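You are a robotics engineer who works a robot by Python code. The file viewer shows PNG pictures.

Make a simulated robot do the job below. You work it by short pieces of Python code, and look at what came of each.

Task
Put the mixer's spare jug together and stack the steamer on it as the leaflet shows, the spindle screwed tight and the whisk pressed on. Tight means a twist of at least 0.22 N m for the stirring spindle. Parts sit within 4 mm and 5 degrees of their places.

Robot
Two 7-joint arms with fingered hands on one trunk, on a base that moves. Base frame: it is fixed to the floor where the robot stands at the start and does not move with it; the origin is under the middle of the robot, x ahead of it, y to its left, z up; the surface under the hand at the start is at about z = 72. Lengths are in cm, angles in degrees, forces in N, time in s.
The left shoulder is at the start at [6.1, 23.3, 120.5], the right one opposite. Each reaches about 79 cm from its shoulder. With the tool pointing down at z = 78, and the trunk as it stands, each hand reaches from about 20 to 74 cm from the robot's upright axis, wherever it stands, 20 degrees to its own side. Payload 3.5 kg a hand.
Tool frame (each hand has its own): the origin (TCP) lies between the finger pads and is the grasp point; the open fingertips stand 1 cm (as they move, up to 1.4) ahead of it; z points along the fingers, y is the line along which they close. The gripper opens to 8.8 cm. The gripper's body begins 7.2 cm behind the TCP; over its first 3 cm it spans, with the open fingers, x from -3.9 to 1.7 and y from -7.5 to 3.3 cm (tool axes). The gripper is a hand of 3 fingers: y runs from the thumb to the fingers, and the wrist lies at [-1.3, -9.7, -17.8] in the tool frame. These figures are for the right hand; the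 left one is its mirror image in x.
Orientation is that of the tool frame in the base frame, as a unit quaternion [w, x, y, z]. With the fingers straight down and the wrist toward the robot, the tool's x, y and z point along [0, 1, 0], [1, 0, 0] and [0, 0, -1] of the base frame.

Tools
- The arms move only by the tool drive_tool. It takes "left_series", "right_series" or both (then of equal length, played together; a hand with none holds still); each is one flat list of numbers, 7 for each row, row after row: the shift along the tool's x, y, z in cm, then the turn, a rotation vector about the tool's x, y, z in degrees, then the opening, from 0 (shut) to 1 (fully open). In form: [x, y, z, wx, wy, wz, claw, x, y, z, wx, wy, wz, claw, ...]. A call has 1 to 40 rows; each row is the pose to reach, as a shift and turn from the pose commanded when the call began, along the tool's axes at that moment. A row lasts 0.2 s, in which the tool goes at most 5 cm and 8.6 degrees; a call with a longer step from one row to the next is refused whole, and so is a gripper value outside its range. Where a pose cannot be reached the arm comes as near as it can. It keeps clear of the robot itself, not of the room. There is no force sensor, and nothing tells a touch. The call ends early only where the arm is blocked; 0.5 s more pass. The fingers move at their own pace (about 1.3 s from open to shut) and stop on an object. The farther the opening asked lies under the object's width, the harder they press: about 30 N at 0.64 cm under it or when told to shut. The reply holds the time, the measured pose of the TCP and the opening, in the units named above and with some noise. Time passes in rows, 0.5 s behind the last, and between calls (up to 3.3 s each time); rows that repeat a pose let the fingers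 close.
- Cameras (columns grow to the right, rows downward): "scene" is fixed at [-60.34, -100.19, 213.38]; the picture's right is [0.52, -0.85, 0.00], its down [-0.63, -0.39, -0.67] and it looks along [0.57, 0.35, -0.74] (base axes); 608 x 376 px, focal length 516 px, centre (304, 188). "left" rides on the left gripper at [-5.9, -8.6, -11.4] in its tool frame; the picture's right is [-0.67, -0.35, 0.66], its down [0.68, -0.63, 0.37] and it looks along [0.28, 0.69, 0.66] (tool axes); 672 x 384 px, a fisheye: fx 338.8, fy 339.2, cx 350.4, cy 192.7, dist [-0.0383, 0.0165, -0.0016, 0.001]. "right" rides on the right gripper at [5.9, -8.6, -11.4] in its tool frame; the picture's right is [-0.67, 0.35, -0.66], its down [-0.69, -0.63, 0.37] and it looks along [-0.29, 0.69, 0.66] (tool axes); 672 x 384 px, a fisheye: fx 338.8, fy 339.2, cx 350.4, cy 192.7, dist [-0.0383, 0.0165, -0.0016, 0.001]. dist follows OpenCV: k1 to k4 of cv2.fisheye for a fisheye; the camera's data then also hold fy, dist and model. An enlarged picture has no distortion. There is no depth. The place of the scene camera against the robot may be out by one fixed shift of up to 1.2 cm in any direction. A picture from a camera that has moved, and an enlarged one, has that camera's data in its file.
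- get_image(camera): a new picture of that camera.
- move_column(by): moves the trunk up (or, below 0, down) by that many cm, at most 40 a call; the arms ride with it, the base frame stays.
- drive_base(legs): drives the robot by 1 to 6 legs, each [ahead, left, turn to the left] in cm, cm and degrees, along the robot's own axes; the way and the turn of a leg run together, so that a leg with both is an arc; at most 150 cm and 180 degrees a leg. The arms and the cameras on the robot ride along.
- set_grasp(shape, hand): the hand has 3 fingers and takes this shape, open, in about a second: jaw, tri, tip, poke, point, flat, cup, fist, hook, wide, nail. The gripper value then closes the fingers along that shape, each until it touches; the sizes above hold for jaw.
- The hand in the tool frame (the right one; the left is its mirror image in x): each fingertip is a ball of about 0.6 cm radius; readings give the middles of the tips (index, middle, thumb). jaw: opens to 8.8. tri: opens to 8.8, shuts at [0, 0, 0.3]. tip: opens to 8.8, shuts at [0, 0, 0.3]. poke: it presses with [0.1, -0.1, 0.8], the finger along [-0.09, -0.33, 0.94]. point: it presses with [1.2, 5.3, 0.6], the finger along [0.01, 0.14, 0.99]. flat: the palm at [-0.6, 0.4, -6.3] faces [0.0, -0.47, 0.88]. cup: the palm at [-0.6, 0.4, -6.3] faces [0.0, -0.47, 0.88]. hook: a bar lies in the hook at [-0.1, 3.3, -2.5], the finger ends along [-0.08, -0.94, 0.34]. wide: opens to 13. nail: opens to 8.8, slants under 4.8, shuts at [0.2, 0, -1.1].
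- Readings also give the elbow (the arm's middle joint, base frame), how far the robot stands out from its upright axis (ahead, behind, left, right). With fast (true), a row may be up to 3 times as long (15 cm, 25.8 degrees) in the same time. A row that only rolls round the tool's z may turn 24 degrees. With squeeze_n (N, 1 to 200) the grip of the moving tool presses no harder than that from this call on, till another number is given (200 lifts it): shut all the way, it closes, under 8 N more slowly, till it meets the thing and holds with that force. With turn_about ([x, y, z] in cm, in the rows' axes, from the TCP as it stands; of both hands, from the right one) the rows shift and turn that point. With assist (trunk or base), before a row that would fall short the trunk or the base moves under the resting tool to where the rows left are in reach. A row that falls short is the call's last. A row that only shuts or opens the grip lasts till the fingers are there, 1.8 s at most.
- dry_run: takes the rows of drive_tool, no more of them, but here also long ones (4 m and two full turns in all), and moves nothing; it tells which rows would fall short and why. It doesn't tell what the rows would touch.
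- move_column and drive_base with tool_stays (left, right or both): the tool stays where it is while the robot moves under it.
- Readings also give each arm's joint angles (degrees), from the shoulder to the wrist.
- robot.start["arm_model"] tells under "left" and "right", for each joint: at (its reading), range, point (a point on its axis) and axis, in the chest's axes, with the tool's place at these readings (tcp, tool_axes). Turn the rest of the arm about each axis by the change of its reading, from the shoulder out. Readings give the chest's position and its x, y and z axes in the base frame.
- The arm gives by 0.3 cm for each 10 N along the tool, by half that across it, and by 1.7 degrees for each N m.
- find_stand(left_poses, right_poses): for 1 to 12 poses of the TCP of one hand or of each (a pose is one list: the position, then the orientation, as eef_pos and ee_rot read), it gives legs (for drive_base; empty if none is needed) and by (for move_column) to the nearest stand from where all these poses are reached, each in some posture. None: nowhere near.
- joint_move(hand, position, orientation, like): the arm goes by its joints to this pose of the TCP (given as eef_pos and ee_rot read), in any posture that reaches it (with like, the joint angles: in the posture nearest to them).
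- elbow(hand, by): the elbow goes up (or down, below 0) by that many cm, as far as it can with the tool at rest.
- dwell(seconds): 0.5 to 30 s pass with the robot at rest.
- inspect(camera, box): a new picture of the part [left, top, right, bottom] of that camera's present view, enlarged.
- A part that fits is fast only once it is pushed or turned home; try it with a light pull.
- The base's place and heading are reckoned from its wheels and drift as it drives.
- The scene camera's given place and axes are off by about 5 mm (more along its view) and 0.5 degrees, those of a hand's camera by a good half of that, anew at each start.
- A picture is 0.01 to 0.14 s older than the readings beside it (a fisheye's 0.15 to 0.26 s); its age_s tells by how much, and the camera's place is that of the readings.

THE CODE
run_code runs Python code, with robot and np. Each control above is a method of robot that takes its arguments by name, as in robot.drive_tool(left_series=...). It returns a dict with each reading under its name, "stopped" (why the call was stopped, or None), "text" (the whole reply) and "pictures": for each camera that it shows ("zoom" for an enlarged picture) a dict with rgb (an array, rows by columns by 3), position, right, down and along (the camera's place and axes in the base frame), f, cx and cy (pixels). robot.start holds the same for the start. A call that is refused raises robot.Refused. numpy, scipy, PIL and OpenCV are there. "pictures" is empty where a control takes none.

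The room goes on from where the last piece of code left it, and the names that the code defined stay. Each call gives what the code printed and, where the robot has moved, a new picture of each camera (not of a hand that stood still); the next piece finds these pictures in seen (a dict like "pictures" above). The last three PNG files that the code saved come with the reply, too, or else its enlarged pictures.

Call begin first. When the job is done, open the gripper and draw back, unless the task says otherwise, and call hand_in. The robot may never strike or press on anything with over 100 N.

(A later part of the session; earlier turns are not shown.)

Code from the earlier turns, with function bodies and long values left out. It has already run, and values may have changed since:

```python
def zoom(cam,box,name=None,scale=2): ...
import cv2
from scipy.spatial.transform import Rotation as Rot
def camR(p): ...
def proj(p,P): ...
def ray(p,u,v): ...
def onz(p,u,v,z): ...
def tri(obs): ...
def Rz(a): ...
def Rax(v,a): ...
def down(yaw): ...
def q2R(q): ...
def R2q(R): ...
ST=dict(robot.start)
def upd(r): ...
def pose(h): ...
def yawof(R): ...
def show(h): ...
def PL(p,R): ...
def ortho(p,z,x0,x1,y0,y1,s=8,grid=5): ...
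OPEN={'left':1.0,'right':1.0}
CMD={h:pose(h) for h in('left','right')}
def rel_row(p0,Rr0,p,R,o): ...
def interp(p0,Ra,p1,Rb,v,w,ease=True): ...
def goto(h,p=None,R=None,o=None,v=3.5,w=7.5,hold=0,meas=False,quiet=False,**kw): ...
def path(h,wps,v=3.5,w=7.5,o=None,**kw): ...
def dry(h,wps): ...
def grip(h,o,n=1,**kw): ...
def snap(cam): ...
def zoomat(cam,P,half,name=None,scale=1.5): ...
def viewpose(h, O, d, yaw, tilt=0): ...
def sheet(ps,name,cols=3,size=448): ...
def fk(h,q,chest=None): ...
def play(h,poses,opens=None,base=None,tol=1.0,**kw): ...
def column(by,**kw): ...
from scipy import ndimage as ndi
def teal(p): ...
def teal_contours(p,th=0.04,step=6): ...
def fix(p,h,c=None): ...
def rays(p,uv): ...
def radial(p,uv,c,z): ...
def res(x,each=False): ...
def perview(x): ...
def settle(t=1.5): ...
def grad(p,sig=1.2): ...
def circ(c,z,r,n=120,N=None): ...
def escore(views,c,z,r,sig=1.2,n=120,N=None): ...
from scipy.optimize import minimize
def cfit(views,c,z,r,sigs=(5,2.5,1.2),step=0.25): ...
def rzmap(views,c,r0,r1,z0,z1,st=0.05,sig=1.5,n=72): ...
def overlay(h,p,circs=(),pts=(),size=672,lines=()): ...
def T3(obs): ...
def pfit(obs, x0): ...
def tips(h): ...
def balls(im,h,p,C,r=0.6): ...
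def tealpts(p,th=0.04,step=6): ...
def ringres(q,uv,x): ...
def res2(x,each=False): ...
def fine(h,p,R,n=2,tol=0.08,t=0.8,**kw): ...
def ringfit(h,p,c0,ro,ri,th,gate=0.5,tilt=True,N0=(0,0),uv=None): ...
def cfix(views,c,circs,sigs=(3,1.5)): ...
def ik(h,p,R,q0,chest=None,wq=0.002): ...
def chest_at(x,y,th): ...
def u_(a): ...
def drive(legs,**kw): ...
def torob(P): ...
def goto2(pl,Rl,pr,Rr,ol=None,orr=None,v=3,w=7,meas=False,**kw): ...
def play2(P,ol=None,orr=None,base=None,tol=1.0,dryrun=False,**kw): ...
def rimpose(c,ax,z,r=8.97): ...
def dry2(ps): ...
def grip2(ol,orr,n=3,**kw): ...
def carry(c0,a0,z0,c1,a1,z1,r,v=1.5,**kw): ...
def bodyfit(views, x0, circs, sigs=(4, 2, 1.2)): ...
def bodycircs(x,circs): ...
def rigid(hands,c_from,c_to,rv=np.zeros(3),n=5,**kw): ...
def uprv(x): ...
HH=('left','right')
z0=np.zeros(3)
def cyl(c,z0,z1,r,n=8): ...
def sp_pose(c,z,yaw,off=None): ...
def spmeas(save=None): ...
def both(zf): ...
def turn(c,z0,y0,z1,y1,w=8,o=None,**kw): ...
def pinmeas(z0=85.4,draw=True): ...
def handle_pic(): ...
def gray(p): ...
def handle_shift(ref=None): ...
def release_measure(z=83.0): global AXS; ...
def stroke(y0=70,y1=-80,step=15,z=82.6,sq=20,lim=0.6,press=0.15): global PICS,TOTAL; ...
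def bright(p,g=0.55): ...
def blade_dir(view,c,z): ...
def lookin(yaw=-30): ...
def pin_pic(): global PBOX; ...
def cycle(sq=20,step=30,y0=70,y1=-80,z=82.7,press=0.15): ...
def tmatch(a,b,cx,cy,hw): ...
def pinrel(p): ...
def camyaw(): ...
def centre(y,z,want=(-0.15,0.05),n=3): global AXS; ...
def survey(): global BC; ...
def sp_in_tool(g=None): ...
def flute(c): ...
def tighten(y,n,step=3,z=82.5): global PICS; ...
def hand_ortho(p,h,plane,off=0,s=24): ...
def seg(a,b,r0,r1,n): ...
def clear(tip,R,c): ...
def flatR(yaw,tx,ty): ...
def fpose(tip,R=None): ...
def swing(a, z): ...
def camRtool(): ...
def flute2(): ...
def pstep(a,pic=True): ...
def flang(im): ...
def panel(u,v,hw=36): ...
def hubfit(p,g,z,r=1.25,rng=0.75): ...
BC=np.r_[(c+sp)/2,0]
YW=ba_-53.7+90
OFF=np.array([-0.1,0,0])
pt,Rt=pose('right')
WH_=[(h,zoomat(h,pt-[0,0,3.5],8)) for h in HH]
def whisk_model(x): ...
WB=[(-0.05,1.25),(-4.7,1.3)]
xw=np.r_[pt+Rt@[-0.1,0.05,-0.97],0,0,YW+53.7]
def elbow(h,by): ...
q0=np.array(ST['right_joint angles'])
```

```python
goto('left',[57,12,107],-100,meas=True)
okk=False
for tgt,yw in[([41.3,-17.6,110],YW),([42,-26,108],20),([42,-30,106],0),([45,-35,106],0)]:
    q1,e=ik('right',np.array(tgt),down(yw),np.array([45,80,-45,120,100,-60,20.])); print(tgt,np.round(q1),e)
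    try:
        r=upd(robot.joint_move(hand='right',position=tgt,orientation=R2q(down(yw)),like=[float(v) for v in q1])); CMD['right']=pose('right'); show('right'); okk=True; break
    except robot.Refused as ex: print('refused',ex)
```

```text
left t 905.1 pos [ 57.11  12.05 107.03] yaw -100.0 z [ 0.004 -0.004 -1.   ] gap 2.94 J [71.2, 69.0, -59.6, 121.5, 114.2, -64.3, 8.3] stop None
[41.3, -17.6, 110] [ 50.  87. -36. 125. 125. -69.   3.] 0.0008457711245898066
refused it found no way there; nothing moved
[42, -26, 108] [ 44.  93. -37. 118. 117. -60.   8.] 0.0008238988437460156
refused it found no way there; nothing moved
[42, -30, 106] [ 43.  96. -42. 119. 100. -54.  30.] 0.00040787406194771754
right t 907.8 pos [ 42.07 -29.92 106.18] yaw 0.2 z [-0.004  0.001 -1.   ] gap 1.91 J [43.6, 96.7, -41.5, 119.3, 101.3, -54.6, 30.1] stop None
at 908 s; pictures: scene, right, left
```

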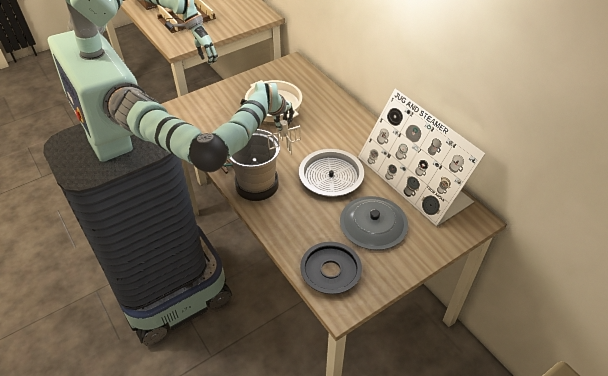

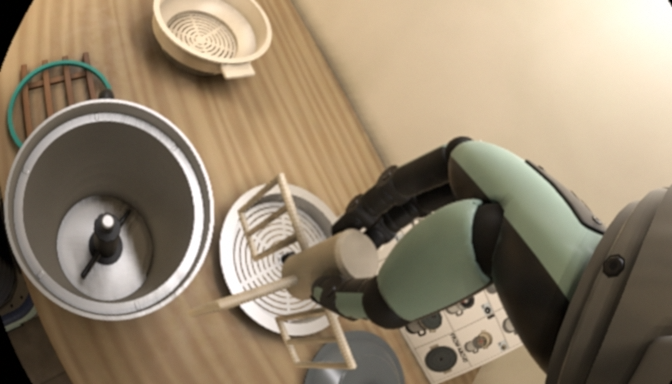

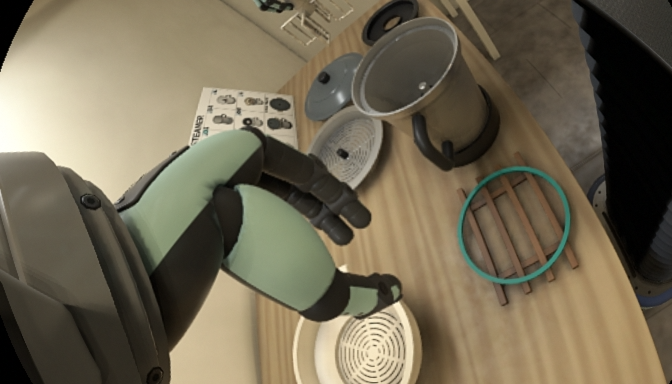

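```python
dry('right',[sp_pose(BC,103,YW,OFF),sp_pose(BC,86,YW,OFF)])
goto('right',*sp_pose(BC,103,YW,OFF),meas=True,v=2,w=5); goto('right',*sp_pose(BC,100.5,YW,OFF),meas=True,v=1)
pl,Rl=viewpose('left',BC+[0,0,95],36,-105,-35); goto('left',pl,Rl,meas=True); settle(2)
pt,Rt=pose('right')
WH_=[(h,zoomat(h,pt-[0,0,3.5],8)) for h in HH]
def ridge(p):
    if '_r' not in p:
        a=np.log(p['rgb'].astype(np.float32)+12); g=a[...,0]
        p['_r']=ndi.gaussian_filter(g,2.5)-ndi.gaussian_filter(g,12)
    return p['_r']
def whisk_model(x):
    M=Rot.from_rotvec([-x[4],x[3],0]).as_matrix(); L=[]
    for k_ in range(4):
        d=u_(x[5]+90*k_); L.append(x[:3]+np.array([1.3*d-[0,0,3.45],5.4*d-[0,0,3.45],5.4*d-[0,0,9.25],2.05*d-[0,0,9.25],2.05*d-[0,0,3.45]])@M.T)
    return L
def wscore(views,x):
    tot=0
    for h,p in views:
        q=fix(p,h); P=[]
        for L in whisk_model(x):
            for i in range(4): P.append(L[i]+np.linspace(0.1,0.9,9)[:,None]*(L[i+1]-L[i]))
        uv=proj(q,np.vstack(P)).astype(np.float32); tot+=np.clip(cv2.remap(ridge(p),uv[None,:,0],uv[None,:,1],cv2.INTER_LINEAR),-0.1,0.25).mean()
    return tot
def wfit(views,x0):
    x=np.array(x0,float)
    for it in range(2):
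        o=minimize(lambda x:-(wscore(views,x)+0.15*sum(escore(views,cc[:2],cc[2],cc[3],2.5,N=x[3:5]) for cc in bodycircs(x[:5],WB[:1]))),x,method='Nelder-Mead',options=dict(initial_simplex=np.vstack([x,x+np.diag([.12,.12,.12,.015,.015,1.5])]),xatol=0.002,fatol=1e-6)); x=o.x
    return x
xw=wfit(WH_,np.r_[pt+Rt@[-0.1,0.05,-0.97],0,0,YW+53.7]); print(xw,'hub bottom',np.array(bodycircs(xw[:5],WB)[1][:3]),'in tool',Rt.T@(xw[:3]-pt))
for v_ in WH_: print(wfit([v_],xw))
PV=[(h,zoomat(h,BC+[0,0,84],3.5)) for h in HH]
for v_ in PV: print('pin',cfix([v_],BC,[(83.1,1.47),(85.15,.55)],sigs=(8,4,2)))
sheet([overlay(*v_,bodycircs(xw[:5],WB),lines=whisk_model(xw)) for v_ in WH_]+[overlay(*v_,[(*BC[:2],83.1,1.47),(*BC[:2],85.15,.55)]) for v_ in PV],'a.png',2,672)
```

```text
every row is in reach
right fingertips at the last pose, as now bent (base frame): [[42.2, -16.3, 85.4], [43.1, -17.4, 85.5], [40.0, -18.8, 85.5]]
right t 910.3 pos [ 41.17 -17.68 102.76] yaw 39.6 z [ 0.004  0.    -1.   ] gap 2.04 J [43.3, 84.9, -41.7, 126.4, 112.7, -59.1, -0.8] stop None
right t 911.6 pos [ 41.2  -17.59 100.63] yaw 39.9 z [-0.003 -0.001 -1.   ] gap 2.12 J [41.7, 82.7, -43.2, 125.4, 109.5, -58.3, -1.7] stop None
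left t 914.0 pos [ 52.16  -1.97 107.64] yaw -104.9 z [-0.146 -0.553 -0.821] gap 2.94 J [55.9, 47.2, -51.5, 114.7, 98.0, -35.2, -9.2] stop None
[ 41.115 -17.599 101.597  -0.039   0.049  94.084] hub bottom [ 41.297 -17.831  96.906] in tool [ 0.058 -0.053 -0.967]
[ 41.39  -16.831 101.935  -0.026   0.126  96.103]
[ 40.754 -17.619 101.931  -0.024   0.04   93.996]
pin [ 41.28  -18.047]
pin [ 41.159 -17.657]
at 916 s; pictures: scene, right, left, a.png
```

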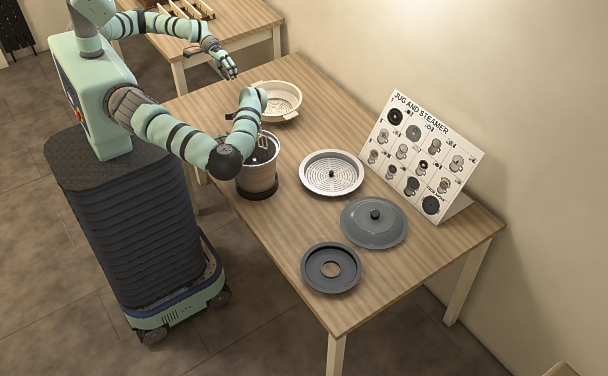

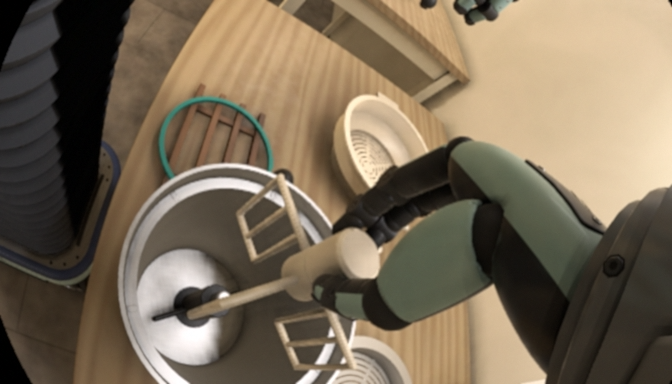

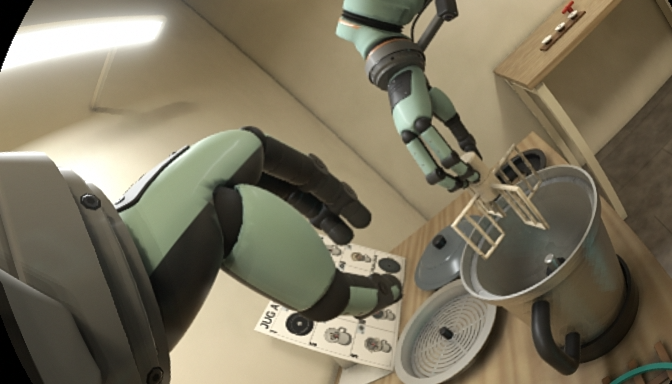

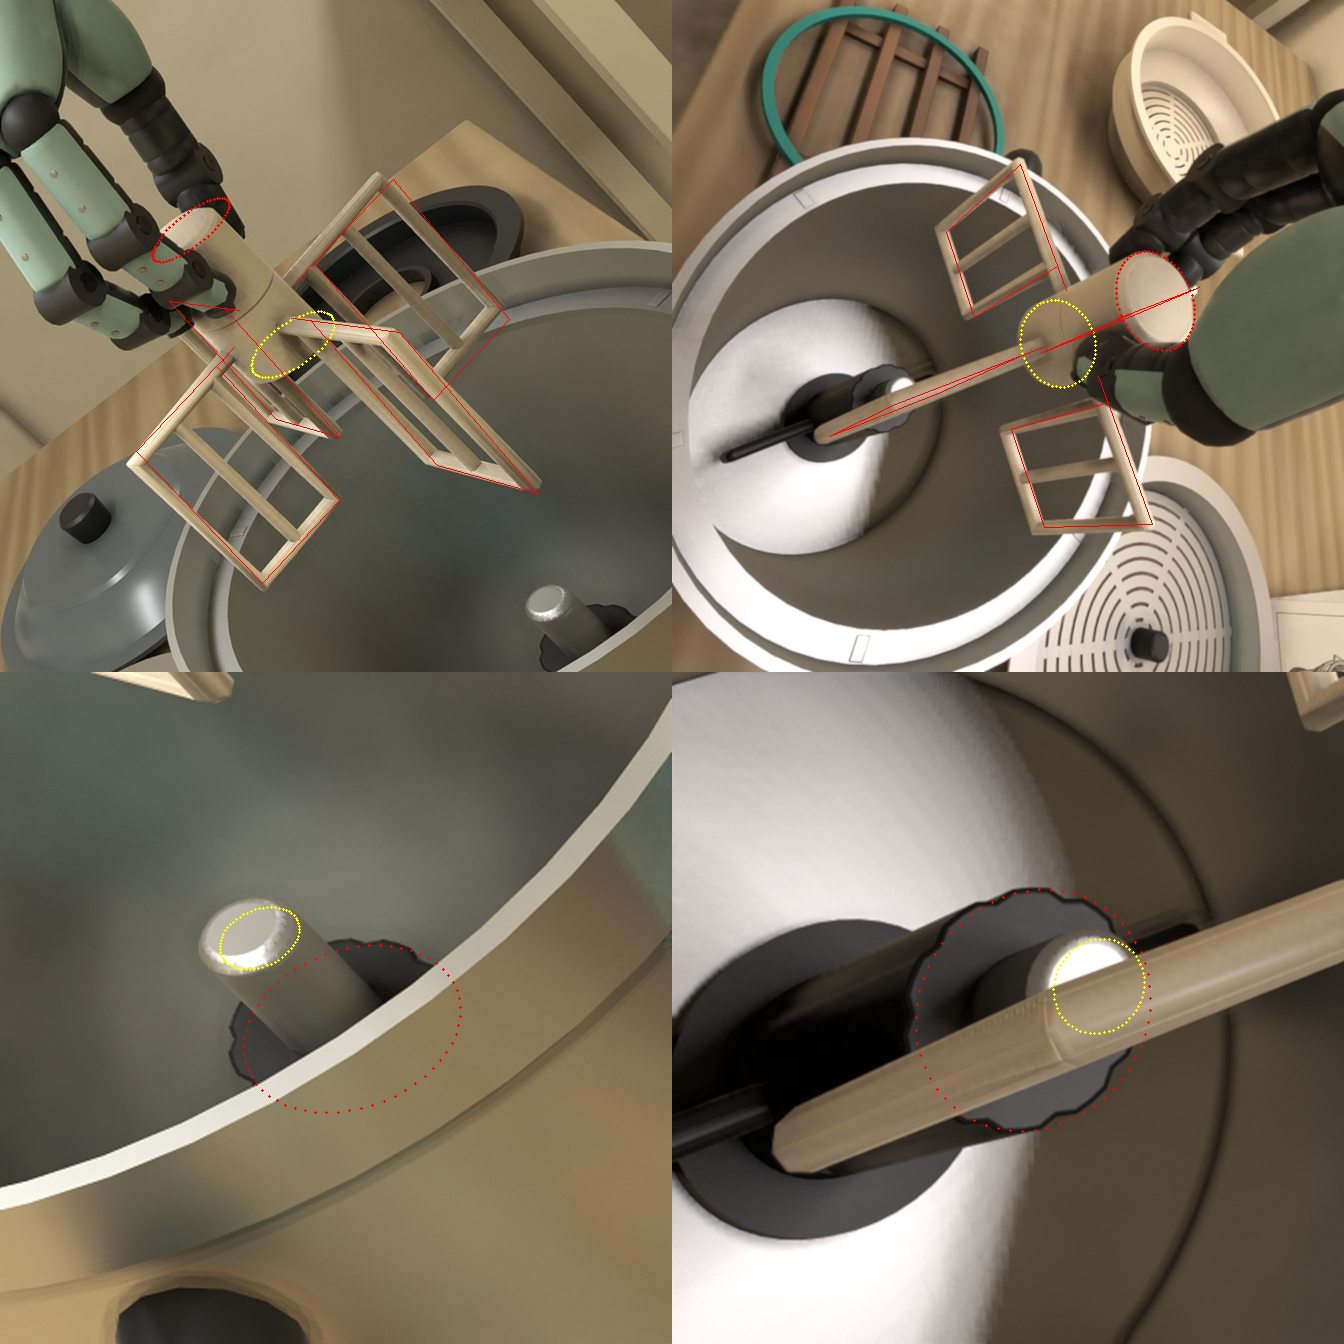

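```python
xw[3:5]=[-0.032,0.043]; hb=np.array(bodycircs(xw[:5],WB)[1][:3]); print(hb)
CMD['right']=pose('right')
rigid(('right',),hb,[41.18,-17.68,95.5],uprv(xw),n=4)
rigid(('right',),z0,[0,0,-5],n=5); settle(1.5)
def wcheck(zb):
    pt,Rt=pose('right')
    W=[(h,zoomat(h,np.r_[BC[:2],zb-1],7.5)) for h in HH]
    x0=np.r_[pt+Rt@WT,0,0,94.0]
    x=wfit(W[1:],x0); x2=wfit(W,x0)
    PV=[(h,zoomat(h,np.r_[BC[:2],85],3.5)) for h in HH]
    pins=[cfix([v_],BC,[(83.1,1.47),(85.15,.55)],sigs=(8,4,2)) for v_ in PV]
    print('whisk R',x,'both',x2,'\n hub bottom',np.array(bodycircs(x[:5],WB)[1][:3]),np.array(bodycircs(x2[:5],WB)[1][:3]),'pins',pins)
    sheet([overlay(*v_,bodycircs(x2[:5],WB),lines=whisk_model(x2)) for v_ in W]+[overlay(*v_,[(*c,83.1,1.47),(*c,85.15,.55)]+bodycircs(x2[:5],WB)[1:]) for v_,c in zip(PV,pins)],'a.png',2,672)
    return x2,pins
WT=np.array([0.05,-0.05,-0.97])
xw,pins=wcheck(90.5)
```

```text
[ 41.265 -17.801  96.904]
right t 917.1 pos [ 41.21 -17.81  99.01] yaw 40.0 z [-0.033  0.044 -0.999] gap 2.11 J [40.4, 81.0, -43.9, 122.4, 112.5, -58.3, -5.0] stop None
right t 918.6 pos [ 41.26 -17.74  93.99] yaw 40.0 z [-0.033  0.044 -0.999] gap 2.03 J [35.9, 76.5, -46.3, 119.3, 105.4, -54.7, -8.2] stop None
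whisk R [ 41.17  -17.807  95.304  -0.005  -0.015  93.991] both [ 41.327 -17.847  95.205   0.008  -0.021  94.197] 
 hub bottom [ 41.195 -17.737  90.605] [ 41.291 -17.75   90.507] pins [array([ 41.291, -18.023]), array([ 41.303, -17.769])]
at 920 s; pictures: scene, right, a.png
```

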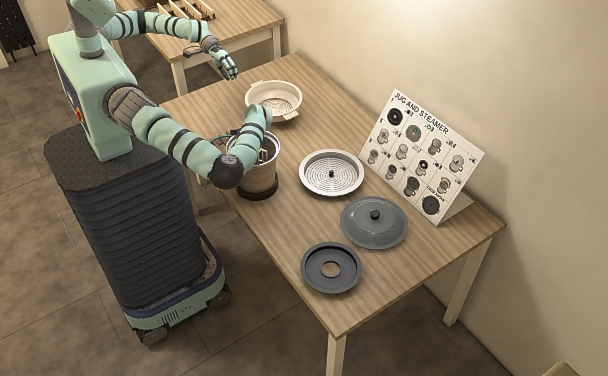

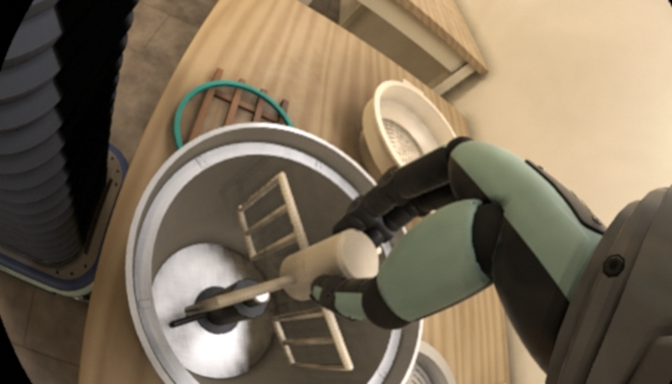

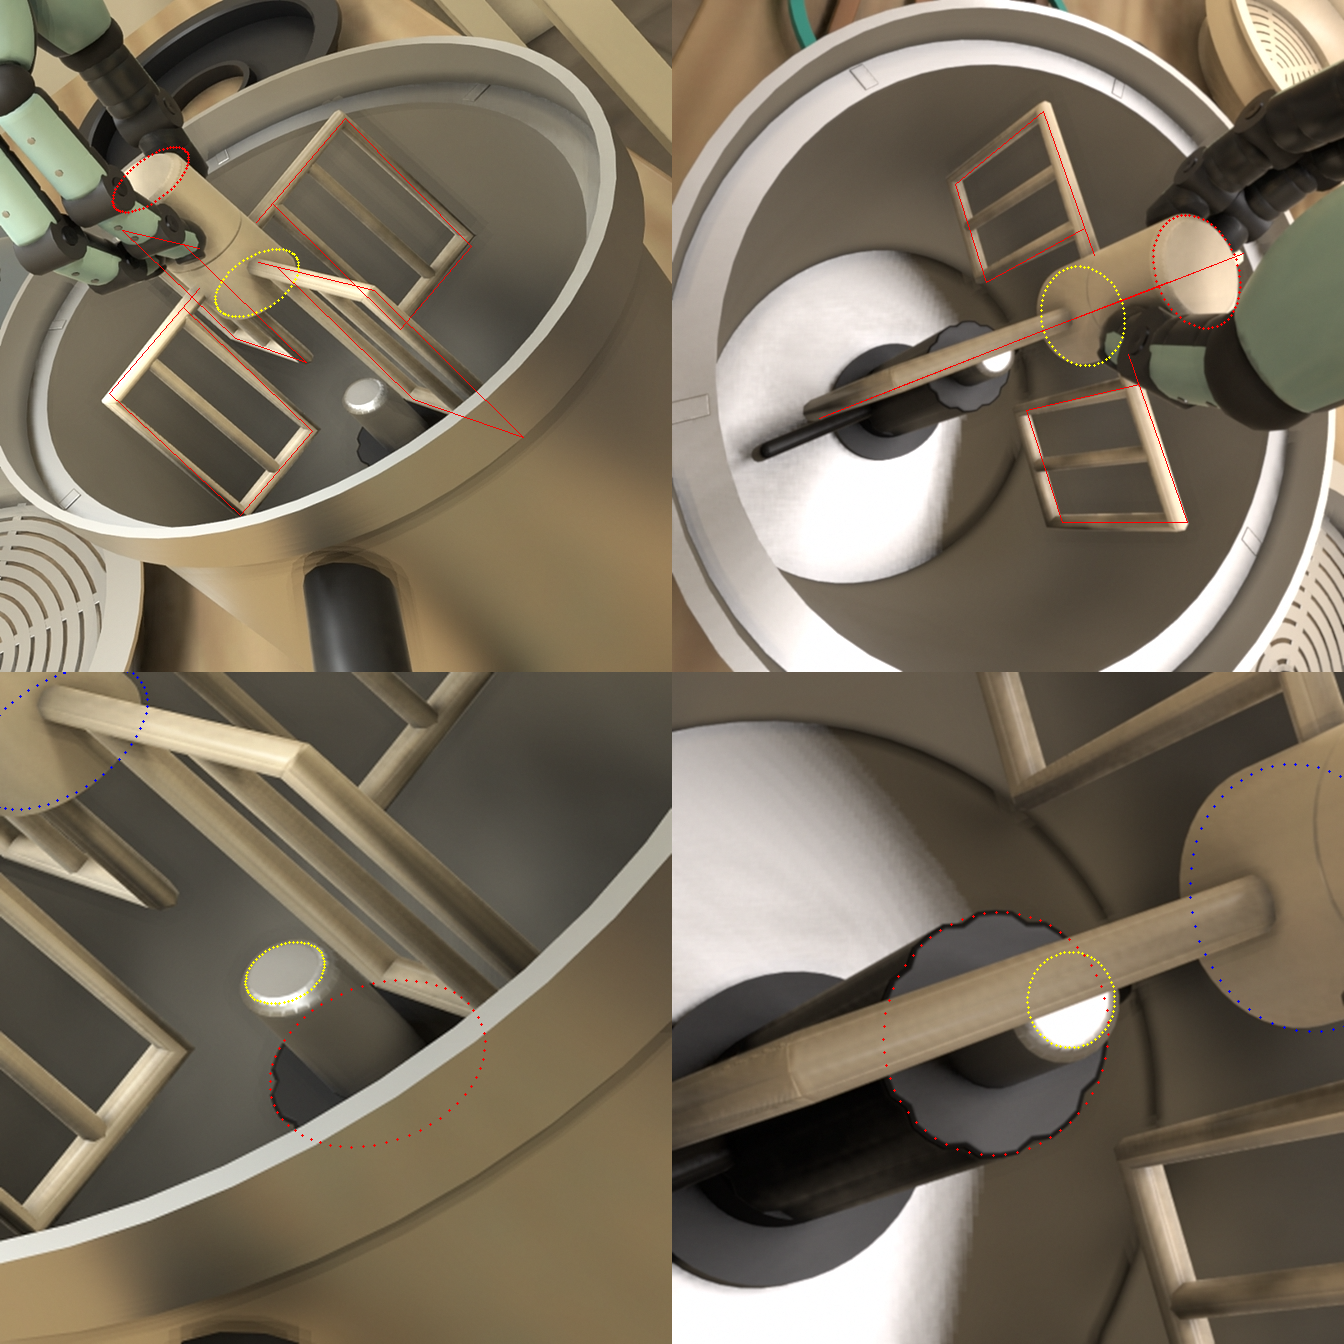

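```python
rigid(('right',),z0,[0.05,-0.1,-4.3],n=7); settle(1.5)
xw,pins=wcheck(86.2)
```

```text
right t 921.7 pos [ 41.2  -17.95  89.77] yaw 40.0 z [-0.033  0.044 -0.999] gap 2.05 J [32.4, 72.3, -48.2, 115.1, 100.8, -51.9, -12.3] stop None
whisk R [ 41.403 -17.824  90.761   0.012  -0.008  94.171] both [ 41.48  -17.959  90.844   0.027  -0.022  93.969] 
 hub bottom [ 41.349 -17.785  86.061] [ 41.354 -17.857  86.146] pins [array([ 41.486, -17.821]), array([ 41.241, -17.586])]
at 923 s; pictures: scene, right, a.png
```

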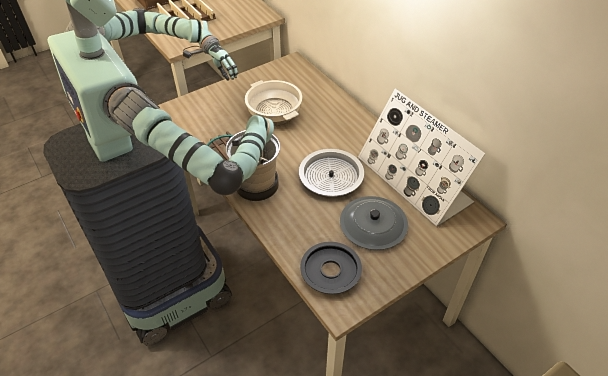

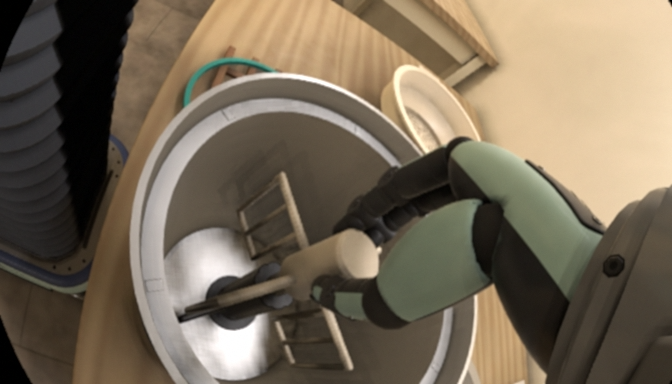

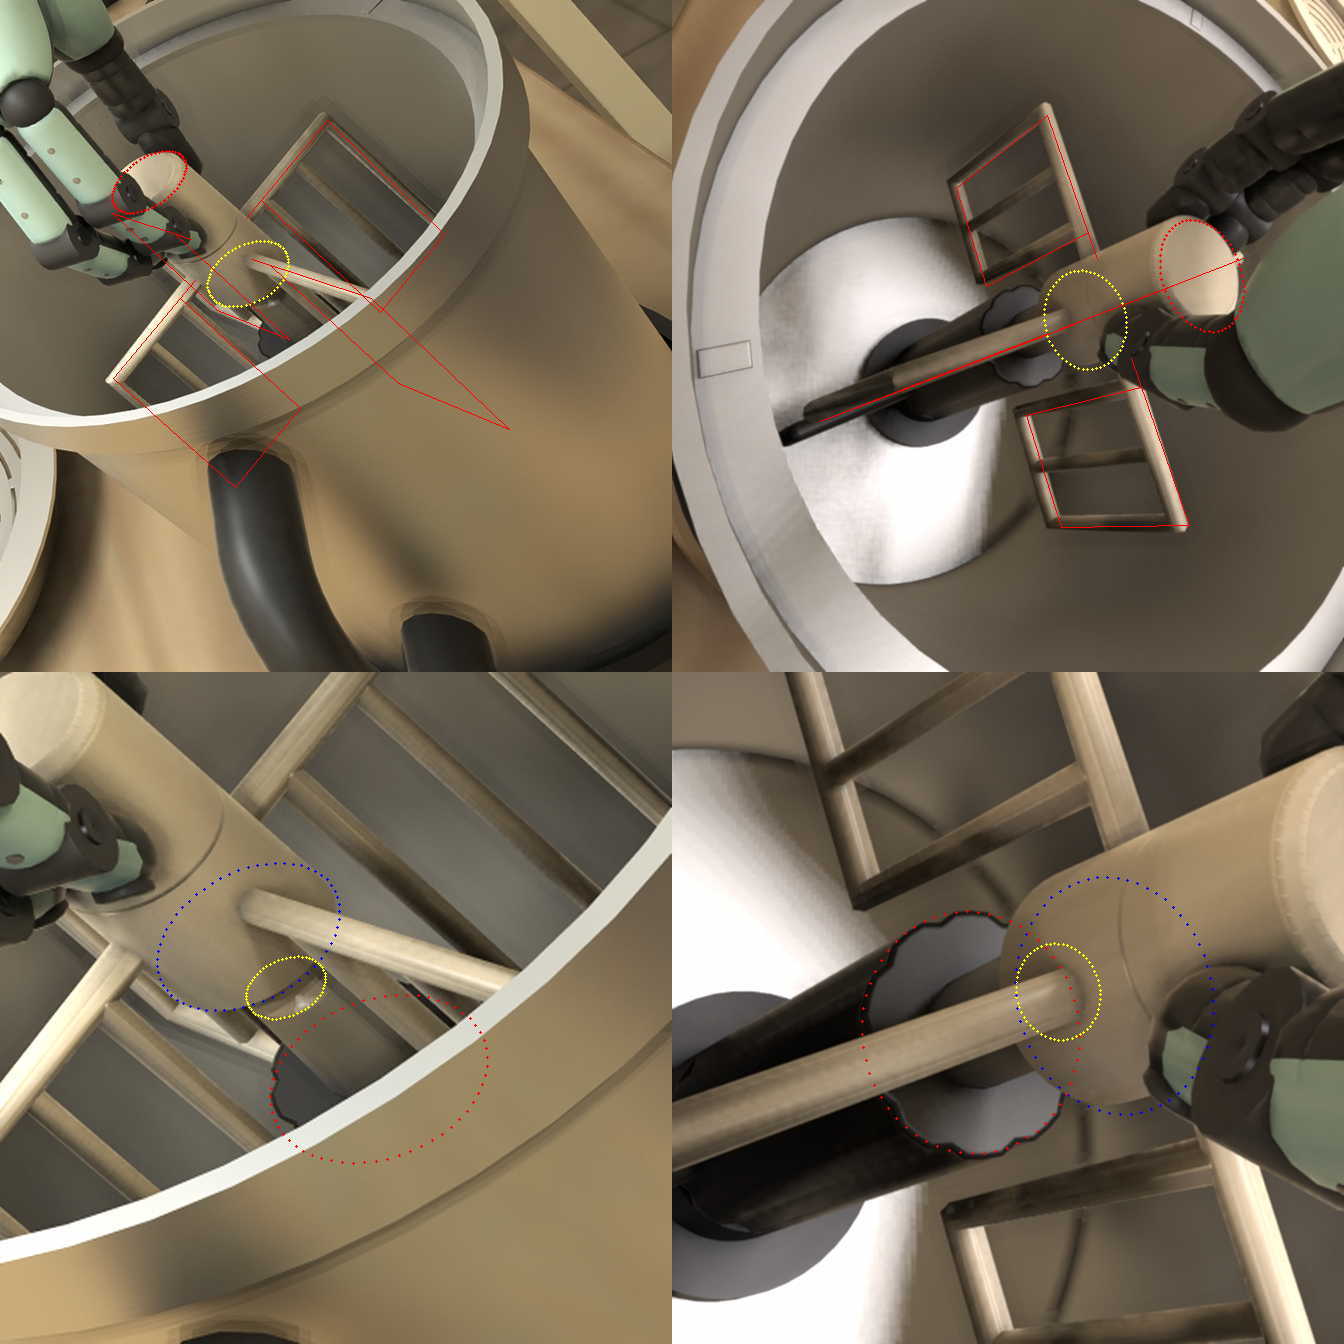

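```python
rigid(('right',),z0,[-0.07,0.12,-0.6],n=2); ims=[]
for i in range(7):
    pc,Rc=CMD['right']; goto('right',pc-[0,0,0.4],Rc,v=0.25,quiet=True); settle(0.6)
    d=pose('right')[0]-CMD['right'][0]; print('cmd z %.2f'%CMD['right'][0][2],'dp',d,ST['right_finger_gap'],np.array(ST['right_fingertips'])[:,0])
    ims.append(zoom('right',[220,190,400,370]))
    if d[2]>0.3: break
sheet(ims+[zoomat('left',np.r_[BC[:2],86],4)],'a.png',3,448)
```

```text
right t 924.0 pos [ 41.33 -17.78  89.32] yaw 40.0 z [-0.033  0.044 -0.999] gap 2.05 J [32.1, 71.5, -48.6, 114.7, 99.9, -51.6, -12.4] stop None
cmd z 88.93 dp [ 0.126 -0.151 -0.001] 2.03 [ 0.49 -0.9   0.  ]
cmd z 88.53 dp [ 0.156 -0.201 -0.041] 1.98 [ 0.49 -0.9   0.12]
cmd z 88.13 dp [ 0.096 -0.241  0.059] 2.07 [ 0.52 -0.9  -0.05]
cmd z 87.73 dp [-0.034 -0.221  0.019] 2.11 [ 0.52 -0.9  -0.05]
cmd z 87.33 dp [-0.094 -0.211  0.059] 2.1 [ 0.52 -0.9  -0.05]
cmd z 86.93 dp [ 0.156 -0.031  0.339] 2.12 [ 0.48 -0.88  0.01]
at 932 s; pictures: scene, right, a.png
```

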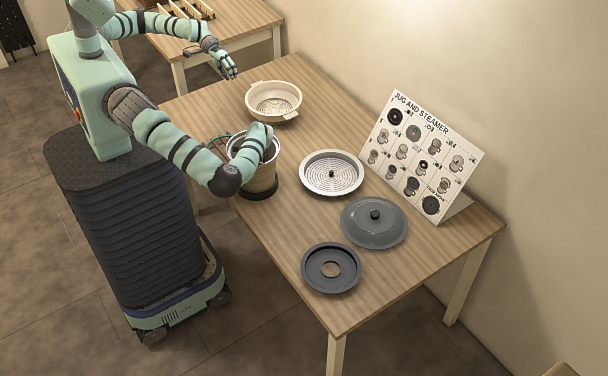

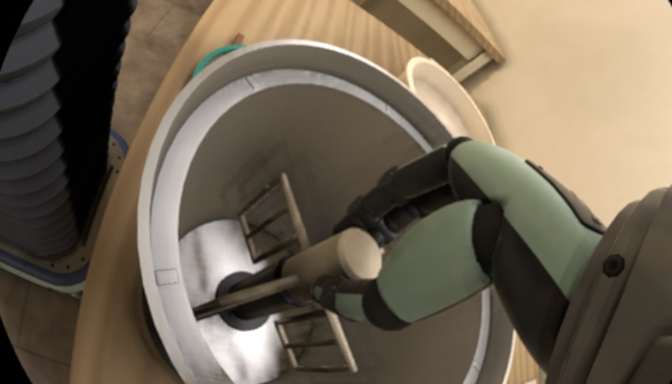

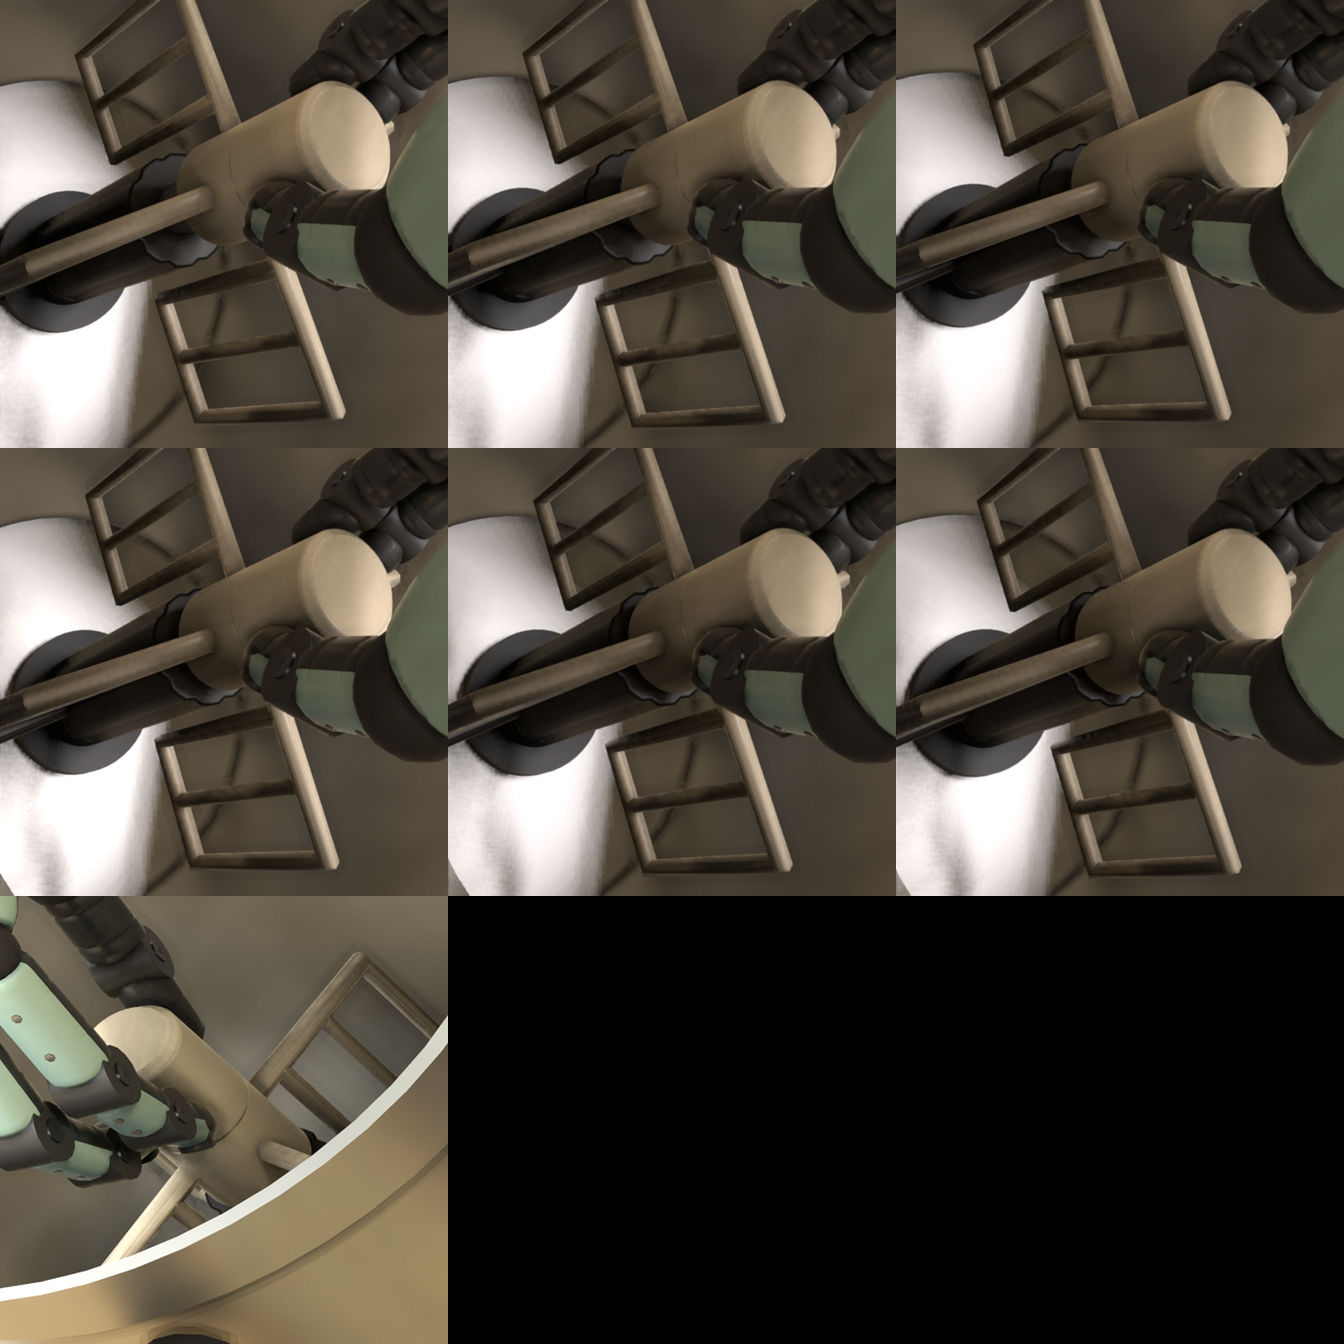

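```python
import inspect as _i
show('right'); show('left')
print(CMD['right'], OPEN)
```

```text
right t 932.0 pos [ 41.36 -17.66  87.27] yaw 40.0 z [-0.031  0.047 -0.998] gap 2.12 J [30.8, 69.2, -49.4, 112.0, 98.4, -50.4, -14.7] stop None
left t 932.0 pos [ 52.21  -1.98 107.73] yaw -104.9 z [-0.146 -0.553 -0.821] gap 2.94 J [56.0, 47.2, -51.4, 114.4, 98.4, -35.3, -9.5] stop None
(array([ 41.204, -17.629,  86.931]), array([[-0.641,  0.767, -0.035],
       [ 0.765,  0.642,  0.042],
       [ 0.054,  0.   , -0.999]])) {'left': 0.33, 'right': 0.1}
at 932 s; pictures: none, as the robot has not moved
```

```python
W=[(h,zoomat(h,np.r_[BC[:2],85.5],5)) for h in HH]
sheet([overlay(*v_,[(*BC[:2],83.1,1.47),(*BC[:2],87.8,1.2)]) for v_ in W]+[overlay(*v_) for v_ in W],'a.png',2,672)
print(WB, WT)
```

```text
[(-0.05, 1.25), (-4.7, 1.3)] [ 0.05 -0.05 -0.97]
at 932 s; pictures: a.png
```

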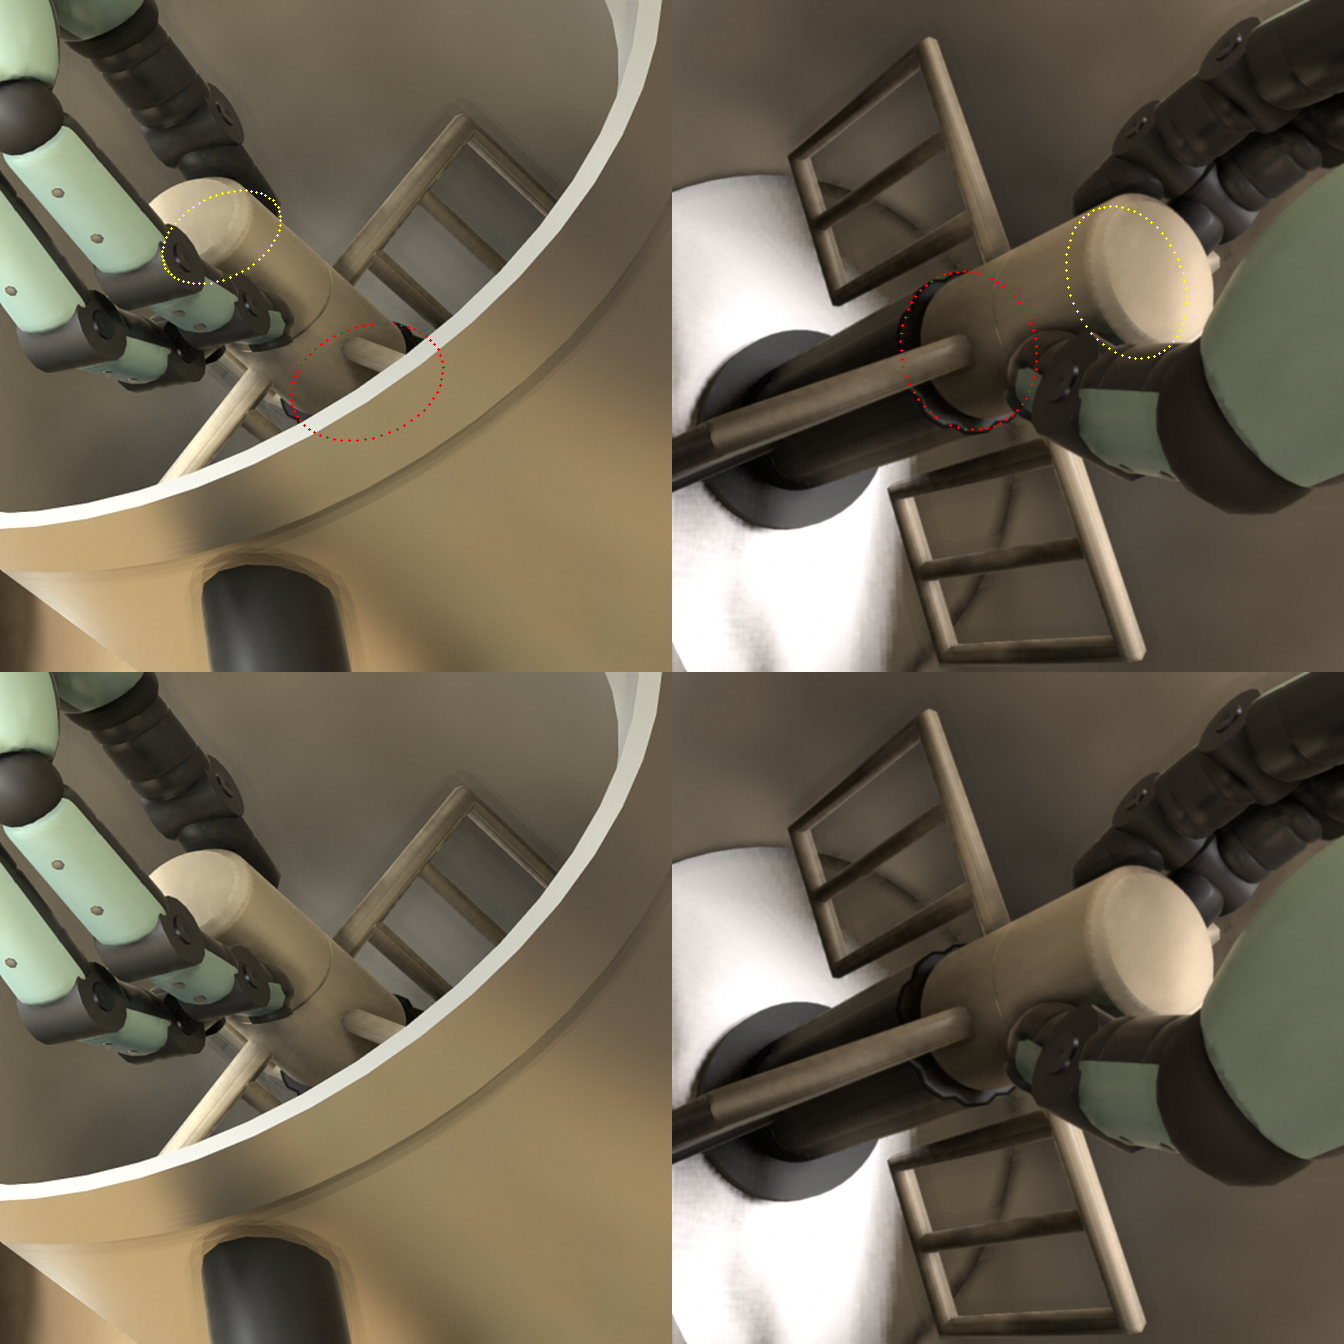

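```python
p,R=CMD['right']
goto('right',p+[0,0,0.3],R,v=1)
grip('right',0.42,3)
goto('right',p+[0,0,5],R,v=2)
goto('right',np.r_[BC[:2],92.5],40,v=2)
settle(1.5)
def hubtop(views,z=88.1):
    return bodyfit(views,[BC[0],BC[1],z,0,0],[(-0.1,1.25)])
W=[(h,zoomat(h,np.r_[BC[:2],85.5],5)) for h in HH]
W_before=W
sheet([overlay(*v_,[(*BC[:2],83.1,1.47),(*BC[:2],87.8,1.2)]) for v_ in W]+[overlay(*v_) for v_ in W],'a.png',2,672)
```

```text
right t 932.4 pos [ 41.34 -17.65  87.32] yaw 40.0 z [-0.032  0.046 -0.998] gap 2.12 J [30.8, 69.4, -49.4, 112.4, 98.2, -50.4, -14.4] stop None
right t 934.0 pos [ 41.15 -17.75  87.18] yaw 40.0 z [-0.031  0.047 -0.998] gap 3.73 J [30.6, 69.3, -49.4, 112.3, 98.0, -50.2, -14.6] stop None
right t 935.5 pos [ 41.29 -17.73  91.99] yaw 39.9 z [-0.032  0.046 -0.998] gap 3.73 J [33.9, 74.4, -47.5, 117.6, 102.4, -53.0, -9.9] stop None
right t 936.2 pos [ 41.16 -17.81  92.45] yaw 39.9 z [ 0.001  0.006 -1.   ] gap 3.73 J [33.6, 75.3, -47.0, 119.9, 98.1, -51.9, -7.8] stop None
at 938 s; pictures: scene, right, a.png
```

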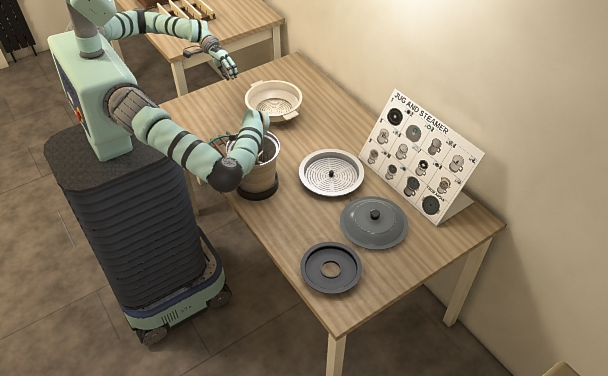

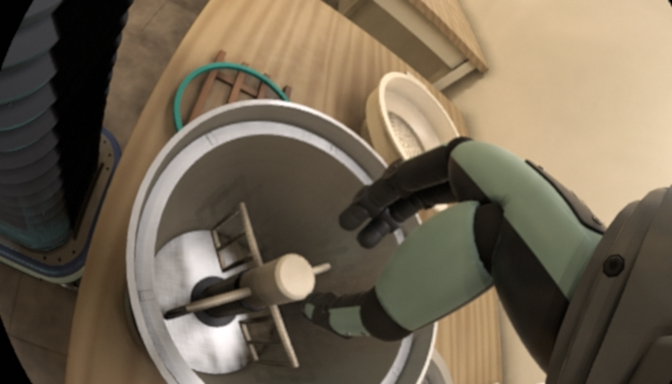

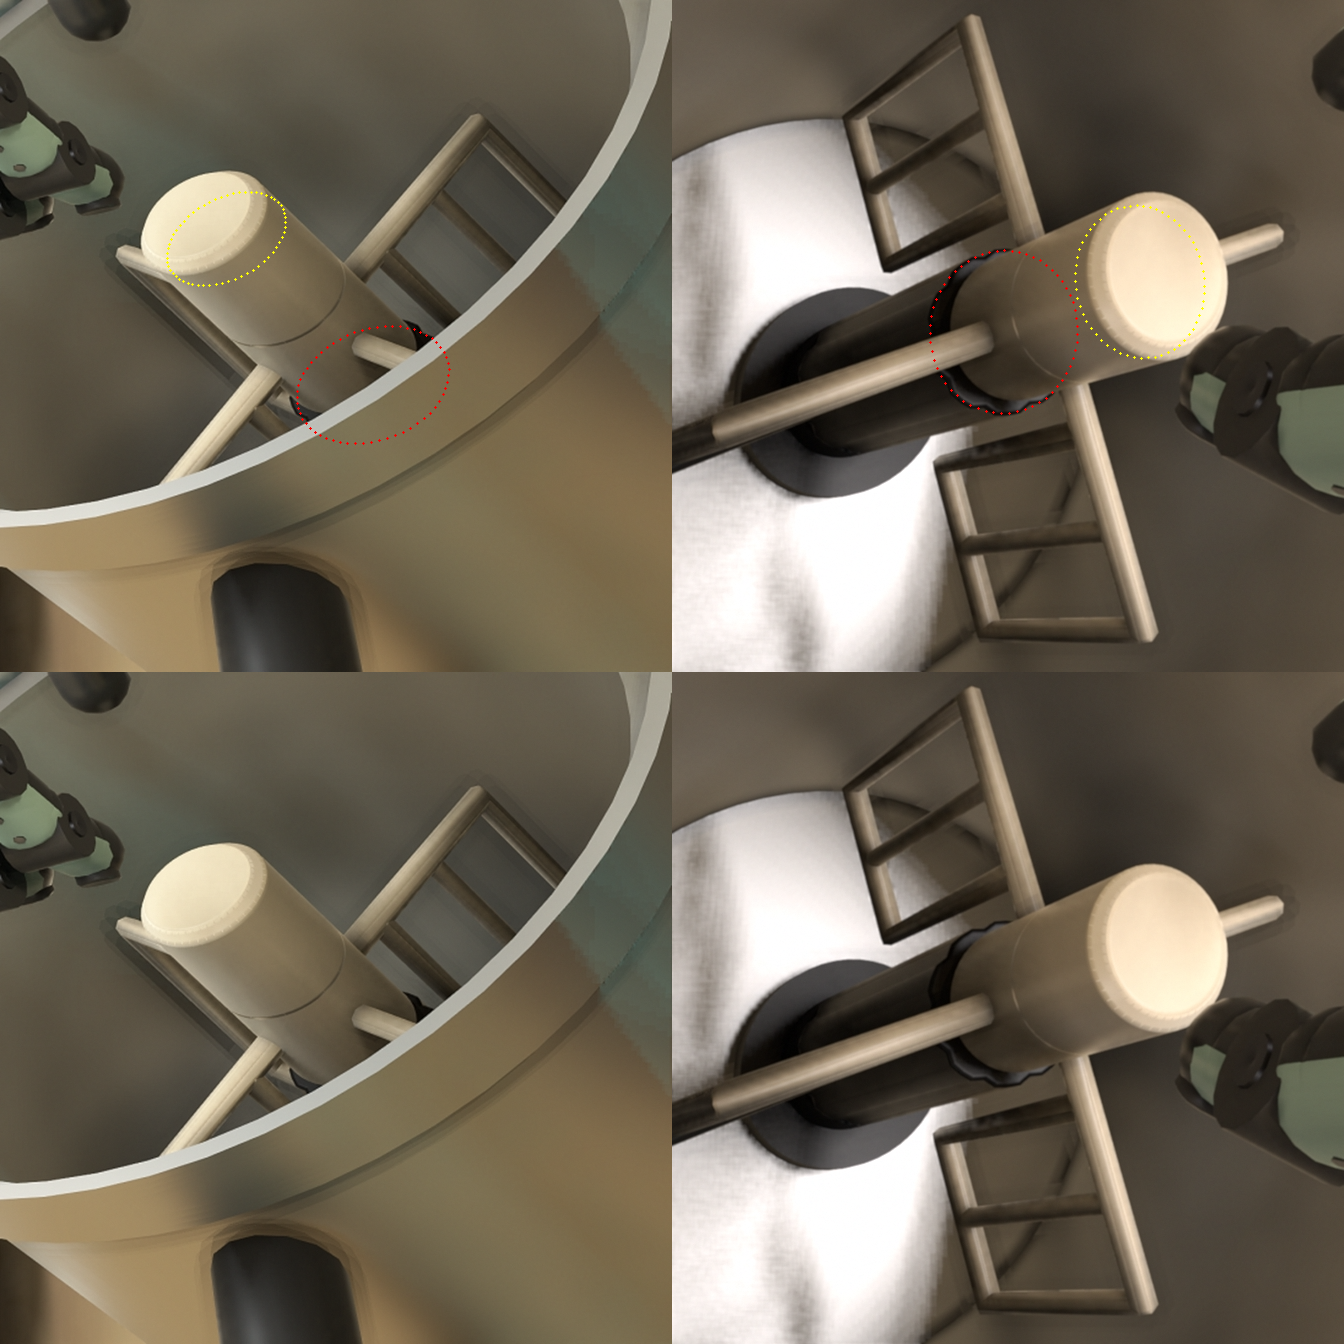

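```python
print(T3([(W[0],203,221),(W[1],1163-672,270)]))
print(cfit(W,BC[:2],88.2,1.05))
x=wfit(W,np.r_[BC[:2],88.3,0,0,94.0]); print(x)
grip('right',0.0,3,squeeze_n=20)
print(tips('right'))
```

```text
(array([ 41.325, -17.712,  88.396]), [0.03, 0.03])
(array([ 41.315, -17.779,  88.41 ,   1.295]), 0.3565823586860682)
[ 41.302 -17.803  88.471  -0.014   0.002  93.179]
right t 940.4 pos [ 41.17 -17.81  92.44] yaw 39.9 z [ 0.001  0.006 -1.   ] gap 0.0 J [33.6, 75.3, -47.0, 119.9, 98.1, -51.9, -7.8] stop None
[[ 40.965 -17.315  92.173]
 [ 41.64  -18.354  92.157]
 [ 41.068 -17.999  92.329]]
at 940 s; pictures: scene, right
```

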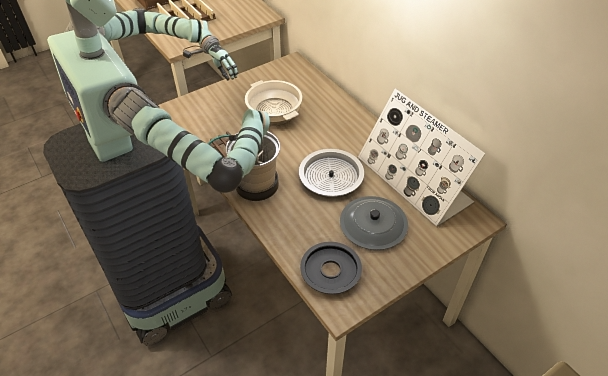

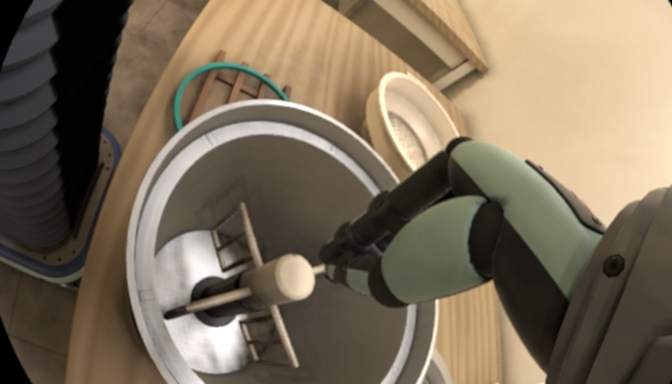

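```python
c=np.array([41.33,-17.64])
goto('right',np.r_[c,89.9],40,v=1.5)
settle(1.0); show('right'); print(tips('right'))
for z in [89.5,89.2,88.9,88.6,88.3]:
    goto('right',np.r_[c,z],40,v=1,tol=2,quiet=True)
    pm,Rm=pose('right'); print(z,pm.round(2),'defl %.2f'%(pm[2]-z),tips('right')[:,2].round(2))
    if pm[2]-z>0.75: break
W=[(h,zoomat(h,np.r_[BC[:2],85.5],5)) for h in HH]
sheet([overlay(*v_,[(*BC[:2],83.1,1.47),(*BC[:2],87.8,1.2)]) for v_ in W],'a.png',2,672)
x=wfit(W,np.r_[BC[:2],88.0,0,0,93.0]); print(x)
```

```text
right t 941.3 pos [ 41.28 -17.85  89.88] yaw 39.9 z [ 0.001  0.006 -1.   ] gap 0.0 J [31.7, 72.7, -48.2, 117.4, 95.2, -50.2, -9.9] stop None
right t 942.3 pos [ 41.29 -17.71  89.74] yaw 39.9 z [ 0.001  0.006 -1.   ] gap 0.0 J [31.6, 72.6, -48.3, 117.3, 95.1, -50.2, -10.0] stop None
[[ 40.854 -17.578  89.551]
 [ 42.125 -18.378  89.406]
 [ 41.579 -17.899  89.789]]
89.5 [ 41.5  -17.71  89.46] defl -0.04 [89.34 89.17 89.38]
89.2 [ 41.64 -17.76  89.52] defl 0.32 [89.45 89.25 89.44]
88.9 [ 41.44 -17.78  89.16] defl 0.26 [89.09 88.76 89.08]
88.6 [ 41.35 -17.8   88.99] defl 0.39 [88.92 88.69 88.91]
88.3 [ 41.53 -17.75  88.95] defl 0.65 [88.85 88.56 88.87]
[ 41.414 -17.868  87.855  -0.001   0.036  95.626]
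at 945 s; pictures: scene, right, a.png
```

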